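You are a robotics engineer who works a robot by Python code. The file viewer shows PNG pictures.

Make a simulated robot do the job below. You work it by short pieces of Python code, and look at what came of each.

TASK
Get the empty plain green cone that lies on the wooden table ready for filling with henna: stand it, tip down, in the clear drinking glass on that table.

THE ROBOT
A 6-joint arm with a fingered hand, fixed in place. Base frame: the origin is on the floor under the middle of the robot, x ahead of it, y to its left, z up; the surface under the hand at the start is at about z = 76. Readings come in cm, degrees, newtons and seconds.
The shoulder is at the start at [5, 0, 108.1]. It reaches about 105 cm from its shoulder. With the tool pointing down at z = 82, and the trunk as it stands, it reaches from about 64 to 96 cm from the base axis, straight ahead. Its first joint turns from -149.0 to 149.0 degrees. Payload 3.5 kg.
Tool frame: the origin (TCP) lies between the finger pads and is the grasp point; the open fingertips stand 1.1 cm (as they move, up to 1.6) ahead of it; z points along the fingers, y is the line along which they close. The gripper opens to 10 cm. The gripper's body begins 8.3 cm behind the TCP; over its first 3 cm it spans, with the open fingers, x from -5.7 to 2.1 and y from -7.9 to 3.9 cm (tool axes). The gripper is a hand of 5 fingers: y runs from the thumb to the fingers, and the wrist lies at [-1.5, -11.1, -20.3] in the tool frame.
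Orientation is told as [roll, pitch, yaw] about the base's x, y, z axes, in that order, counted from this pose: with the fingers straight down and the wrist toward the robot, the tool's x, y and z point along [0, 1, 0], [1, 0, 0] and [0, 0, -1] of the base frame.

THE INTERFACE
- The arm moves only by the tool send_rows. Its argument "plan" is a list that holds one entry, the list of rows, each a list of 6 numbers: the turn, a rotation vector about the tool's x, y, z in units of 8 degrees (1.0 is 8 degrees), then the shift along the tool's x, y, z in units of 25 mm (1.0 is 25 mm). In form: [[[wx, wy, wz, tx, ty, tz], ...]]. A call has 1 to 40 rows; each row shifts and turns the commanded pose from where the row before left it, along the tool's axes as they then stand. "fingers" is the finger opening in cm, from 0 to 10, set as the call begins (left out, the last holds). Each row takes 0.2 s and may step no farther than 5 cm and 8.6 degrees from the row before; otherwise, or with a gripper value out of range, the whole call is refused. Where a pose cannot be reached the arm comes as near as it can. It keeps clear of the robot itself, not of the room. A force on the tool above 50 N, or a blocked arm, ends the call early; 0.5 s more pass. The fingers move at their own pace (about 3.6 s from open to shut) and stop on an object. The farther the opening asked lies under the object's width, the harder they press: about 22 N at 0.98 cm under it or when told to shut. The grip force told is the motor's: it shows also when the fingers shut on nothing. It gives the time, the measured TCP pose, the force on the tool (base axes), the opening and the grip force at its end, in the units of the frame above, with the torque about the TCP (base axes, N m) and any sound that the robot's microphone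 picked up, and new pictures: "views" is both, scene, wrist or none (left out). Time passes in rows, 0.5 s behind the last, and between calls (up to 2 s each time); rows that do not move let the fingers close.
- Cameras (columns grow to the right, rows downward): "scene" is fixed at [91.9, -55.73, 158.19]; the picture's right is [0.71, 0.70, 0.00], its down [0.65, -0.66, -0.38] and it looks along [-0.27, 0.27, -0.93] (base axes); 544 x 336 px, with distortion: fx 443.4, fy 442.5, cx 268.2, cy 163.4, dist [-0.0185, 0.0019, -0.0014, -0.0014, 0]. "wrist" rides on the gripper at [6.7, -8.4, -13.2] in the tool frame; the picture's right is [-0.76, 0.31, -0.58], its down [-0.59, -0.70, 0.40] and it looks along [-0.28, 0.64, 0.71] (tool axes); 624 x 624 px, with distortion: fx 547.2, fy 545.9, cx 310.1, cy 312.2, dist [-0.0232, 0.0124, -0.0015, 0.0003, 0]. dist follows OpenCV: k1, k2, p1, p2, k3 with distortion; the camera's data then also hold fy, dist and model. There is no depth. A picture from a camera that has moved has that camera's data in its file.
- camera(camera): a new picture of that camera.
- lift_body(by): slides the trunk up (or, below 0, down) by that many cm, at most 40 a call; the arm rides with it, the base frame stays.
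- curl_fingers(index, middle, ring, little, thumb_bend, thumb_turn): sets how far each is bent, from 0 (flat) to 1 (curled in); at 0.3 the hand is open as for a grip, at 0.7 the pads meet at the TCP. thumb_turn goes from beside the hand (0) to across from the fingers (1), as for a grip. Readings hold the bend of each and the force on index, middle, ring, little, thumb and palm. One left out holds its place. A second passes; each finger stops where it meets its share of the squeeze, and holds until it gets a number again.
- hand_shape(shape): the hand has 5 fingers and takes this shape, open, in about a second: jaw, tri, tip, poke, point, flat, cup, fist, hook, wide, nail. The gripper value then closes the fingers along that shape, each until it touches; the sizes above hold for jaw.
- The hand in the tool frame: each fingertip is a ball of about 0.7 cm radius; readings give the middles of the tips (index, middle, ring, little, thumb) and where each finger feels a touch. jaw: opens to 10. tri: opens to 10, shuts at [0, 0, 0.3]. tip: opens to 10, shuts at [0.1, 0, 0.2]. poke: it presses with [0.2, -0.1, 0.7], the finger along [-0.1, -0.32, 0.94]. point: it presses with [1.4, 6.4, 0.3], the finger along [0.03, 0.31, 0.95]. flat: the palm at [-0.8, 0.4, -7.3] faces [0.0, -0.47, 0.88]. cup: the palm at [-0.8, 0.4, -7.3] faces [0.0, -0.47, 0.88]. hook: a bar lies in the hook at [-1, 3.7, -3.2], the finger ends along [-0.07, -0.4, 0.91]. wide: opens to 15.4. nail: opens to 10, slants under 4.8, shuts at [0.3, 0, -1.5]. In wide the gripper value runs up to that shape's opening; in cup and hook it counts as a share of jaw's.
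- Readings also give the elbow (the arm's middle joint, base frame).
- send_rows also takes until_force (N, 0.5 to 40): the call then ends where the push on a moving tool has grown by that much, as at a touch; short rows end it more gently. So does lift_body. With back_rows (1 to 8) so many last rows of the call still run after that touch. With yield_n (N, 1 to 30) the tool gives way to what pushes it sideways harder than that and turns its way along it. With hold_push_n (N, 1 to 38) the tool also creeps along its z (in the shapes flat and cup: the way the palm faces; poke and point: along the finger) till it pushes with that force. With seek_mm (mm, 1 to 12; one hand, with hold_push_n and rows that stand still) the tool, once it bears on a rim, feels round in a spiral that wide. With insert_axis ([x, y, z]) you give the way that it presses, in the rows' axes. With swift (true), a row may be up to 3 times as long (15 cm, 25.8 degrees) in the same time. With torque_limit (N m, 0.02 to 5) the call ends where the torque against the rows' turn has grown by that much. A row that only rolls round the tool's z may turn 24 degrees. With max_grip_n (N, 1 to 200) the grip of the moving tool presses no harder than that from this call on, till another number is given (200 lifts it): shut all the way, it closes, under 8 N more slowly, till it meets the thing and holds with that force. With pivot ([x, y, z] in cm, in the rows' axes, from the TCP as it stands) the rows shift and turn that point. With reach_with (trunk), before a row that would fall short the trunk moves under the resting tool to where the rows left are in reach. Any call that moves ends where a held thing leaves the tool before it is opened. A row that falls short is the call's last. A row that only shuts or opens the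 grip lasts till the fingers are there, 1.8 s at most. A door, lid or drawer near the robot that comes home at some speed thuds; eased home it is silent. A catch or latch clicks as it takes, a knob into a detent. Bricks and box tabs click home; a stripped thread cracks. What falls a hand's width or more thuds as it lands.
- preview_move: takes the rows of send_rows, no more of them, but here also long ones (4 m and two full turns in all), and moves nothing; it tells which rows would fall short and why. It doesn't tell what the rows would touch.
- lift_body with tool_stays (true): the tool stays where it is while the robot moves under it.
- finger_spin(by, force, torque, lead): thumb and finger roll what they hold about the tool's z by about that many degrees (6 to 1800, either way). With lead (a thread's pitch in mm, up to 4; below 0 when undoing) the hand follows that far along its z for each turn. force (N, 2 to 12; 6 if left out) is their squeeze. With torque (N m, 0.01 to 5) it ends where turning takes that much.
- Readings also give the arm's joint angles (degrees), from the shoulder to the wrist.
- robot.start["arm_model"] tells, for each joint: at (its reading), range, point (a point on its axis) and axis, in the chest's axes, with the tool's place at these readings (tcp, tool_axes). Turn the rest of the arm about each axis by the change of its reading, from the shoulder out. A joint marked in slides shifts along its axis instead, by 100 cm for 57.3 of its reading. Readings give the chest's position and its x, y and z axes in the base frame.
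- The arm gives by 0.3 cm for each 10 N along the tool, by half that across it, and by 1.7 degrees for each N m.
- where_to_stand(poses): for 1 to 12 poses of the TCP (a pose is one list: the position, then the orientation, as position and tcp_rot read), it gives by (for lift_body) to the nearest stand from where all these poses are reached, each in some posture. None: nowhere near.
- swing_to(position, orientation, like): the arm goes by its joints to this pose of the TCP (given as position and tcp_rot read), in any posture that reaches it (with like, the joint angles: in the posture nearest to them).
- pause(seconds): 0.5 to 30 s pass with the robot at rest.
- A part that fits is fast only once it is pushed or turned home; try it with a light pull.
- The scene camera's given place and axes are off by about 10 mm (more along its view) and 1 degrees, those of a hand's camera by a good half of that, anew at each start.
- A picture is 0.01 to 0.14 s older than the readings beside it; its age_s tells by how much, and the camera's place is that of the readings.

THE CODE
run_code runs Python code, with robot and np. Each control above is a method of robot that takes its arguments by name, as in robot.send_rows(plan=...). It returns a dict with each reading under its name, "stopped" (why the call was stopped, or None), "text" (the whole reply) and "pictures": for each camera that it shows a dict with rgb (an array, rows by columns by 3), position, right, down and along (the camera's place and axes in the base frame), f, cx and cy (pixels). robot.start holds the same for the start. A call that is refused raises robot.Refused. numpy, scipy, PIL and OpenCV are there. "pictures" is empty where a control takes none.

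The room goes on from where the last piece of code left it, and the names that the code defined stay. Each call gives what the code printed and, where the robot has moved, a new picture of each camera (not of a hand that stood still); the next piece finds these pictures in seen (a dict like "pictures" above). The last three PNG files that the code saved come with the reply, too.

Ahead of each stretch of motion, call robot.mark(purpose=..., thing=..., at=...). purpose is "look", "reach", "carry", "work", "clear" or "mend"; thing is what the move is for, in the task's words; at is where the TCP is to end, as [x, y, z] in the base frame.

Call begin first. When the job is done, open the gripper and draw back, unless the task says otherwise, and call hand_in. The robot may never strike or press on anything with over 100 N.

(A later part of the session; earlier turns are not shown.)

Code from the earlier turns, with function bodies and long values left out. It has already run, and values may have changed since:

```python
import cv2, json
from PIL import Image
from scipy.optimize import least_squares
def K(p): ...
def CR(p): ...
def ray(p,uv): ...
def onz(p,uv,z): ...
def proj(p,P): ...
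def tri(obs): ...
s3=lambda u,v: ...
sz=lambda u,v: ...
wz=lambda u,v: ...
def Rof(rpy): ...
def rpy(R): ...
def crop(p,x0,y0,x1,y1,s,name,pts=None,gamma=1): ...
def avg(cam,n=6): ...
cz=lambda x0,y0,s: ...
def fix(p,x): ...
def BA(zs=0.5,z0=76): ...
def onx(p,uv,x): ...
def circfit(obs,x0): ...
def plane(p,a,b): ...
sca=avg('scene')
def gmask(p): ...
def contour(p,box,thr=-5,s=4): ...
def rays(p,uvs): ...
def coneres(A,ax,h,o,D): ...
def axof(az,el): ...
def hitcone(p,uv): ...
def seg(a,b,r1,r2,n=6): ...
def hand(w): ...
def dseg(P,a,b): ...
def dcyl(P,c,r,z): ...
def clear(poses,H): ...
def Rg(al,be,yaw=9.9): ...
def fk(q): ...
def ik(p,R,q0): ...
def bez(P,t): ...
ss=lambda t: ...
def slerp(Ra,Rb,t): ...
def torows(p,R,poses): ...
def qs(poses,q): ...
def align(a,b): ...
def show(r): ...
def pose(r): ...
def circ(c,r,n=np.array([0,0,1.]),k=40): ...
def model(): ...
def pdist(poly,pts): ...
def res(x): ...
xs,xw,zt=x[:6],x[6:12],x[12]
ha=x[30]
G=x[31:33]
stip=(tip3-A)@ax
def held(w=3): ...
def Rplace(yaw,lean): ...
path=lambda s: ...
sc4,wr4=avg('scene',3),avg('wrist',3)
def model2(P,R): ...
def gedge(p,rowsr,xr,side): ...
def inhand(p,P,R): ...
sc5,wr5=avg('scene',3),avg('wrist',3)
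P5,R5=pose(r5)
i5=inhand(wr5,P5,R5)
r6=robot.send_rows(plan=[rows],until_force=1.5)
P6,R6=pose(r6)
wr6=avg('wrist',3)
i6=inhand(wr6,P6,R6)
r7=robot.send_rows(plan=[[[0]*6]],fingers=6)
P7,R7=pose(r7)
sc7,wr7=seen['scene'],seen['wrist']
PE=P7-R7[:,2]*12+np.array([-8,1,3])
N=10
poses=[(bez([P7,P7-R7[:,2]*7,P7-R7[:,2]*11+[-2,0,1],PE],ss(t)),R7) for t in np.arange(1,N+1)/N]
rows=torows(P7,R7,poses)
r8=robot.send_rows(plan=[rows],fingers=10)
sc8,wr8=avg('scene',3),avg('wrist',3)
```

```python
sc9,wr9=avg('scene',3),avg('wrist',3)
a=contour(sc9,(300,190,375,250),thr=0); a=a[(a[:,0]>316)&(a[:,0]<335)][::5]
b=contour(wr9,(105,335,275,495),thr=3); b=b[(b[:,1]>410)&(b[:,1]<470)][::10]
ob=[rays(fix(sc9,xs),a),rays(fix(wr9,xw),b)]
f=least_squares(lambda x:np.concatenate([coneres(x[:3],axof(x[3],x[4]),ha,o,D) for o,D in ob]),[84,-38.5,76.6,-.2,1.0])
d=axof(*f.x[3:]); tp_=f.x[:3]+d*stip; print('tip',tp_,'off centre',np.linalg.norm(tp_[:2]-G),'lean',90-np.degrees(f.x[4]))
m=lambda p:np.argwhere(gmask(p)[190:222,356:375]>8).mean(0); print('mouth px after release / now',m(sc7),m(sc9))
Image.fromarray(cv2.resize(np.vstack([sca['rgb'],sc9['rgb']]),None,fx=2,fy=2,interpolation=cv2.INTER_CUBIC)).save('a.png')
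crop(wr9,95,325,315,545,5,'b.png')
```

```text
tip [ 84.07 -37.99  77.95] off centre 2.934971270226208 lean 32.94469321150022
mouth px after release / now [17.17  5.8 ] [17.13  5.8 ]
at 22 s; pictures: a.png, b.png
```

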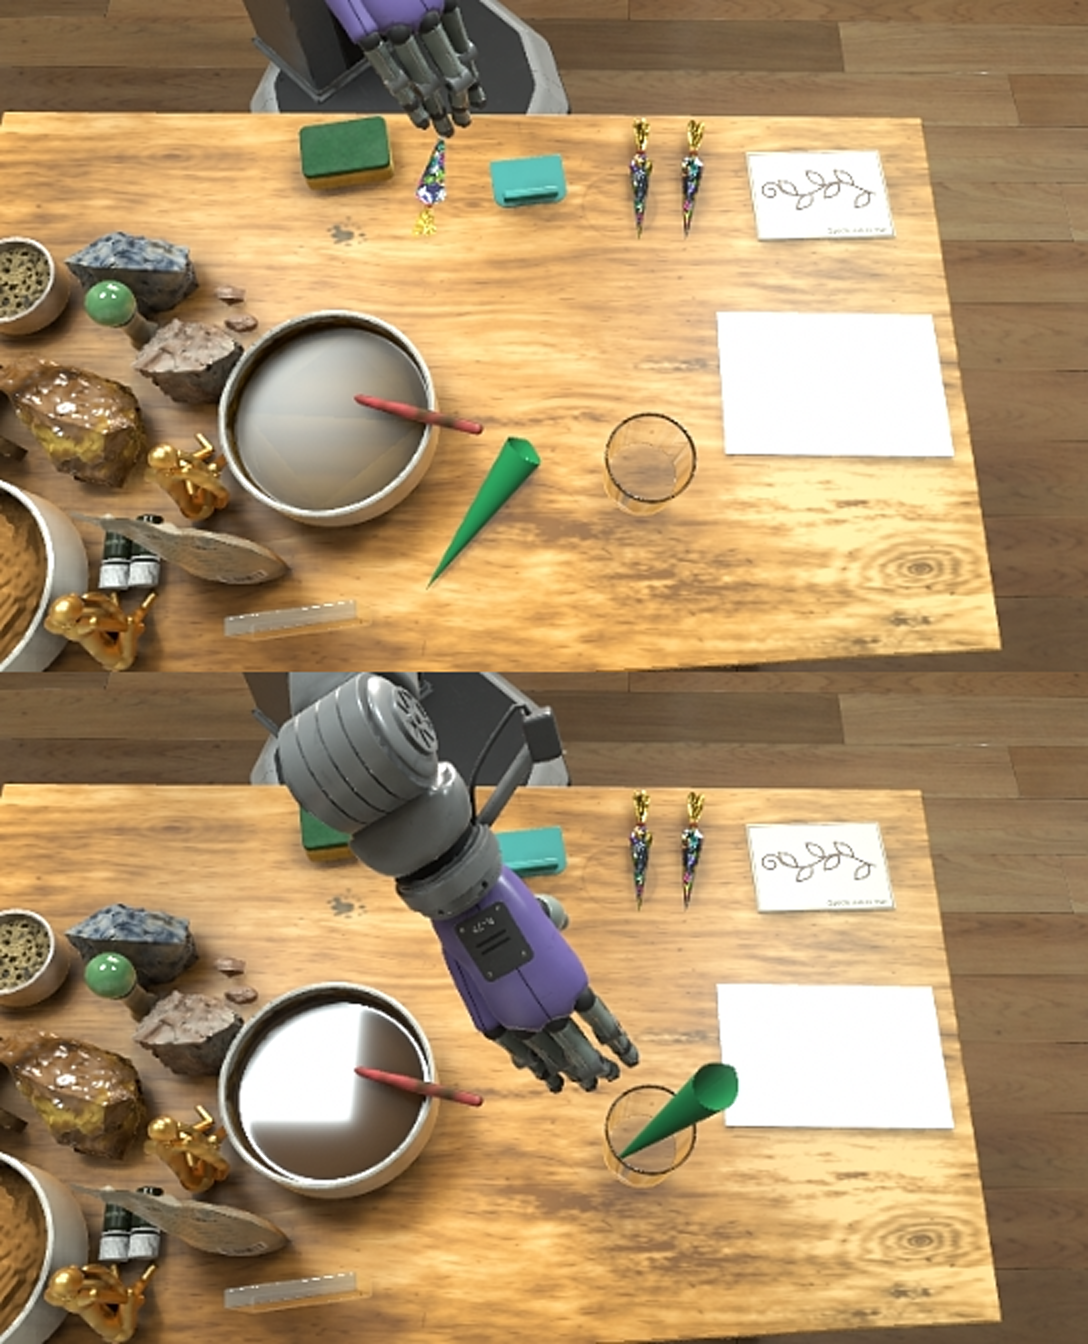

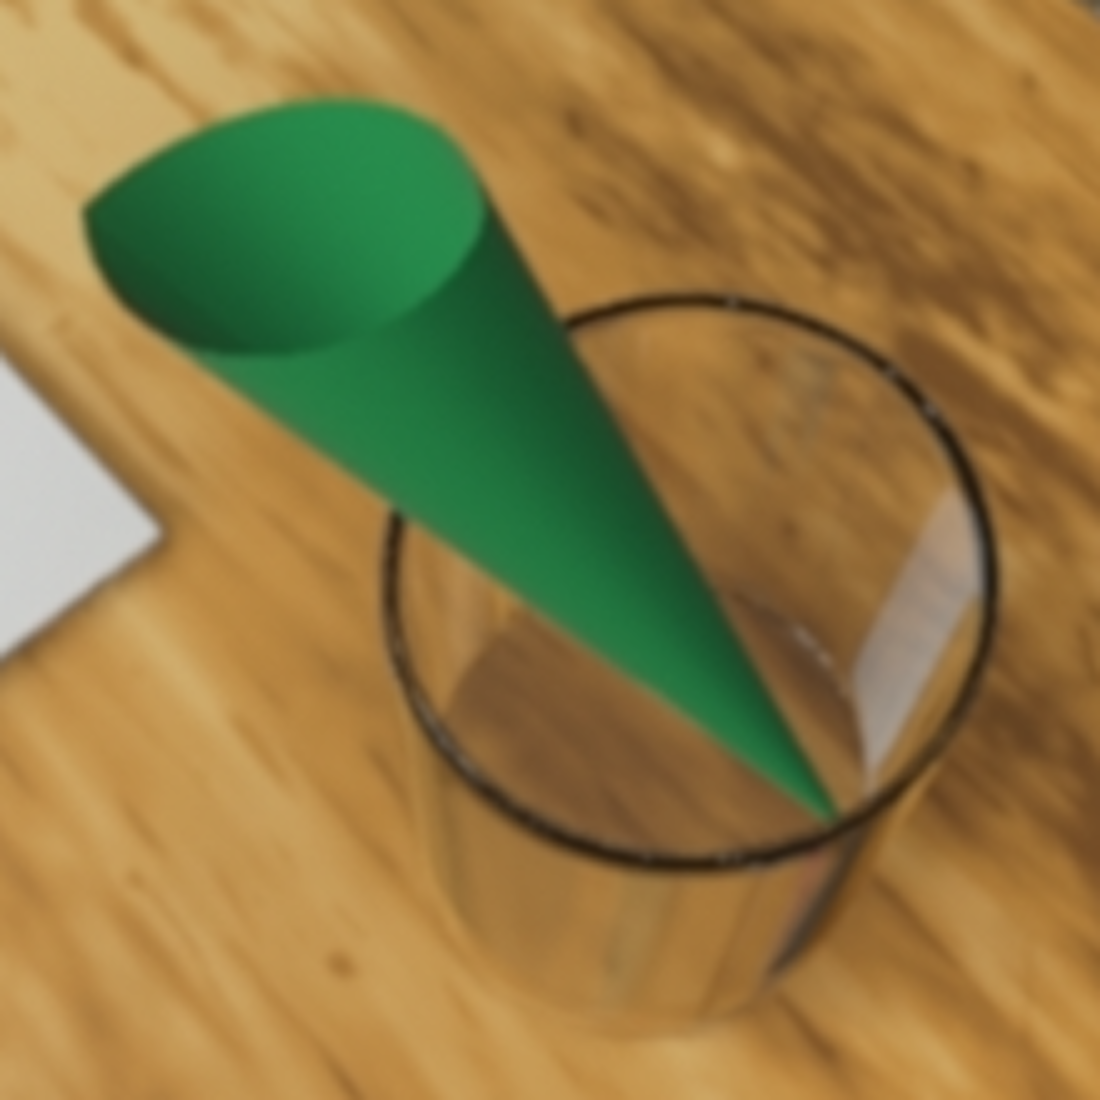

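```python
def red(p):
    im=p['rgb'][200:222,222:246].astype(float); m=np.clip(1-im[...,1]/im[...,0]-.38,0,None); yy,xx=np.indices(m.shape); return np.array([(m*xx).sum(),(m*yy).sum()])/m.sum()
print('spatula',red(sca),red(sc4),red(sc9))
g=lambda p,b:cv2.cvtColor(p['rgb'][b[1]:b[3],b[0]:b[2]],cv2.COLOR_RGB2GRAY).astype(np.float32)
print('glass',cv2.phaseCorrelate(g(sca,(298,244,354,264)),g(sc9,(298,244,354,264))))
Image.fromarray(cv2.resize(np.hstack([sca['rgb'][145:275,100:250],sc9['rgb'][145:275,100:250]]),None,fx=5,fy=5,interpolation=cv2.INTER_CUBIC)).save('a.png')
```

```text
spatula [11.62 13.91] [11.72 13.94] [11.73 13.91]
glass ((0.12041531035101016, -0.1642287284978856), 0.9288302783171336)
at 22 s; pictures: a.png
```

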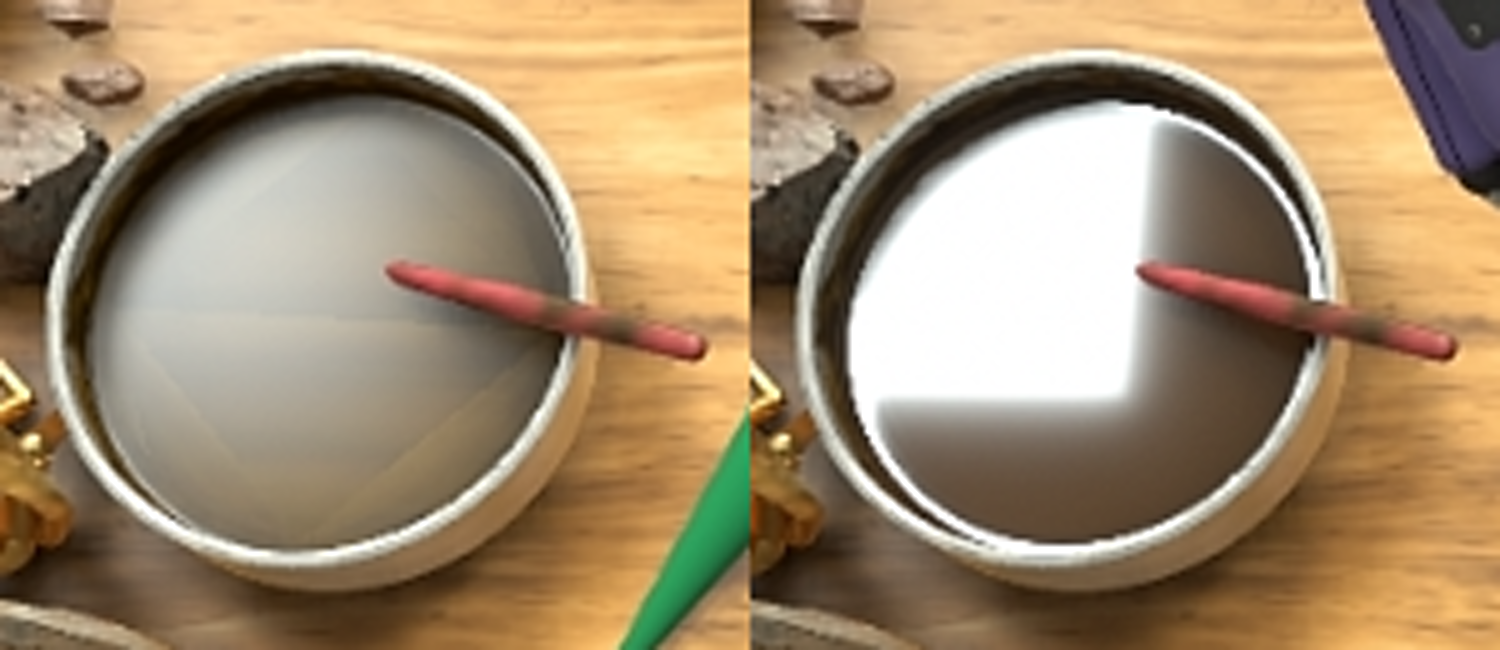

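Request:
hand_in()

```text
Handed in.
```

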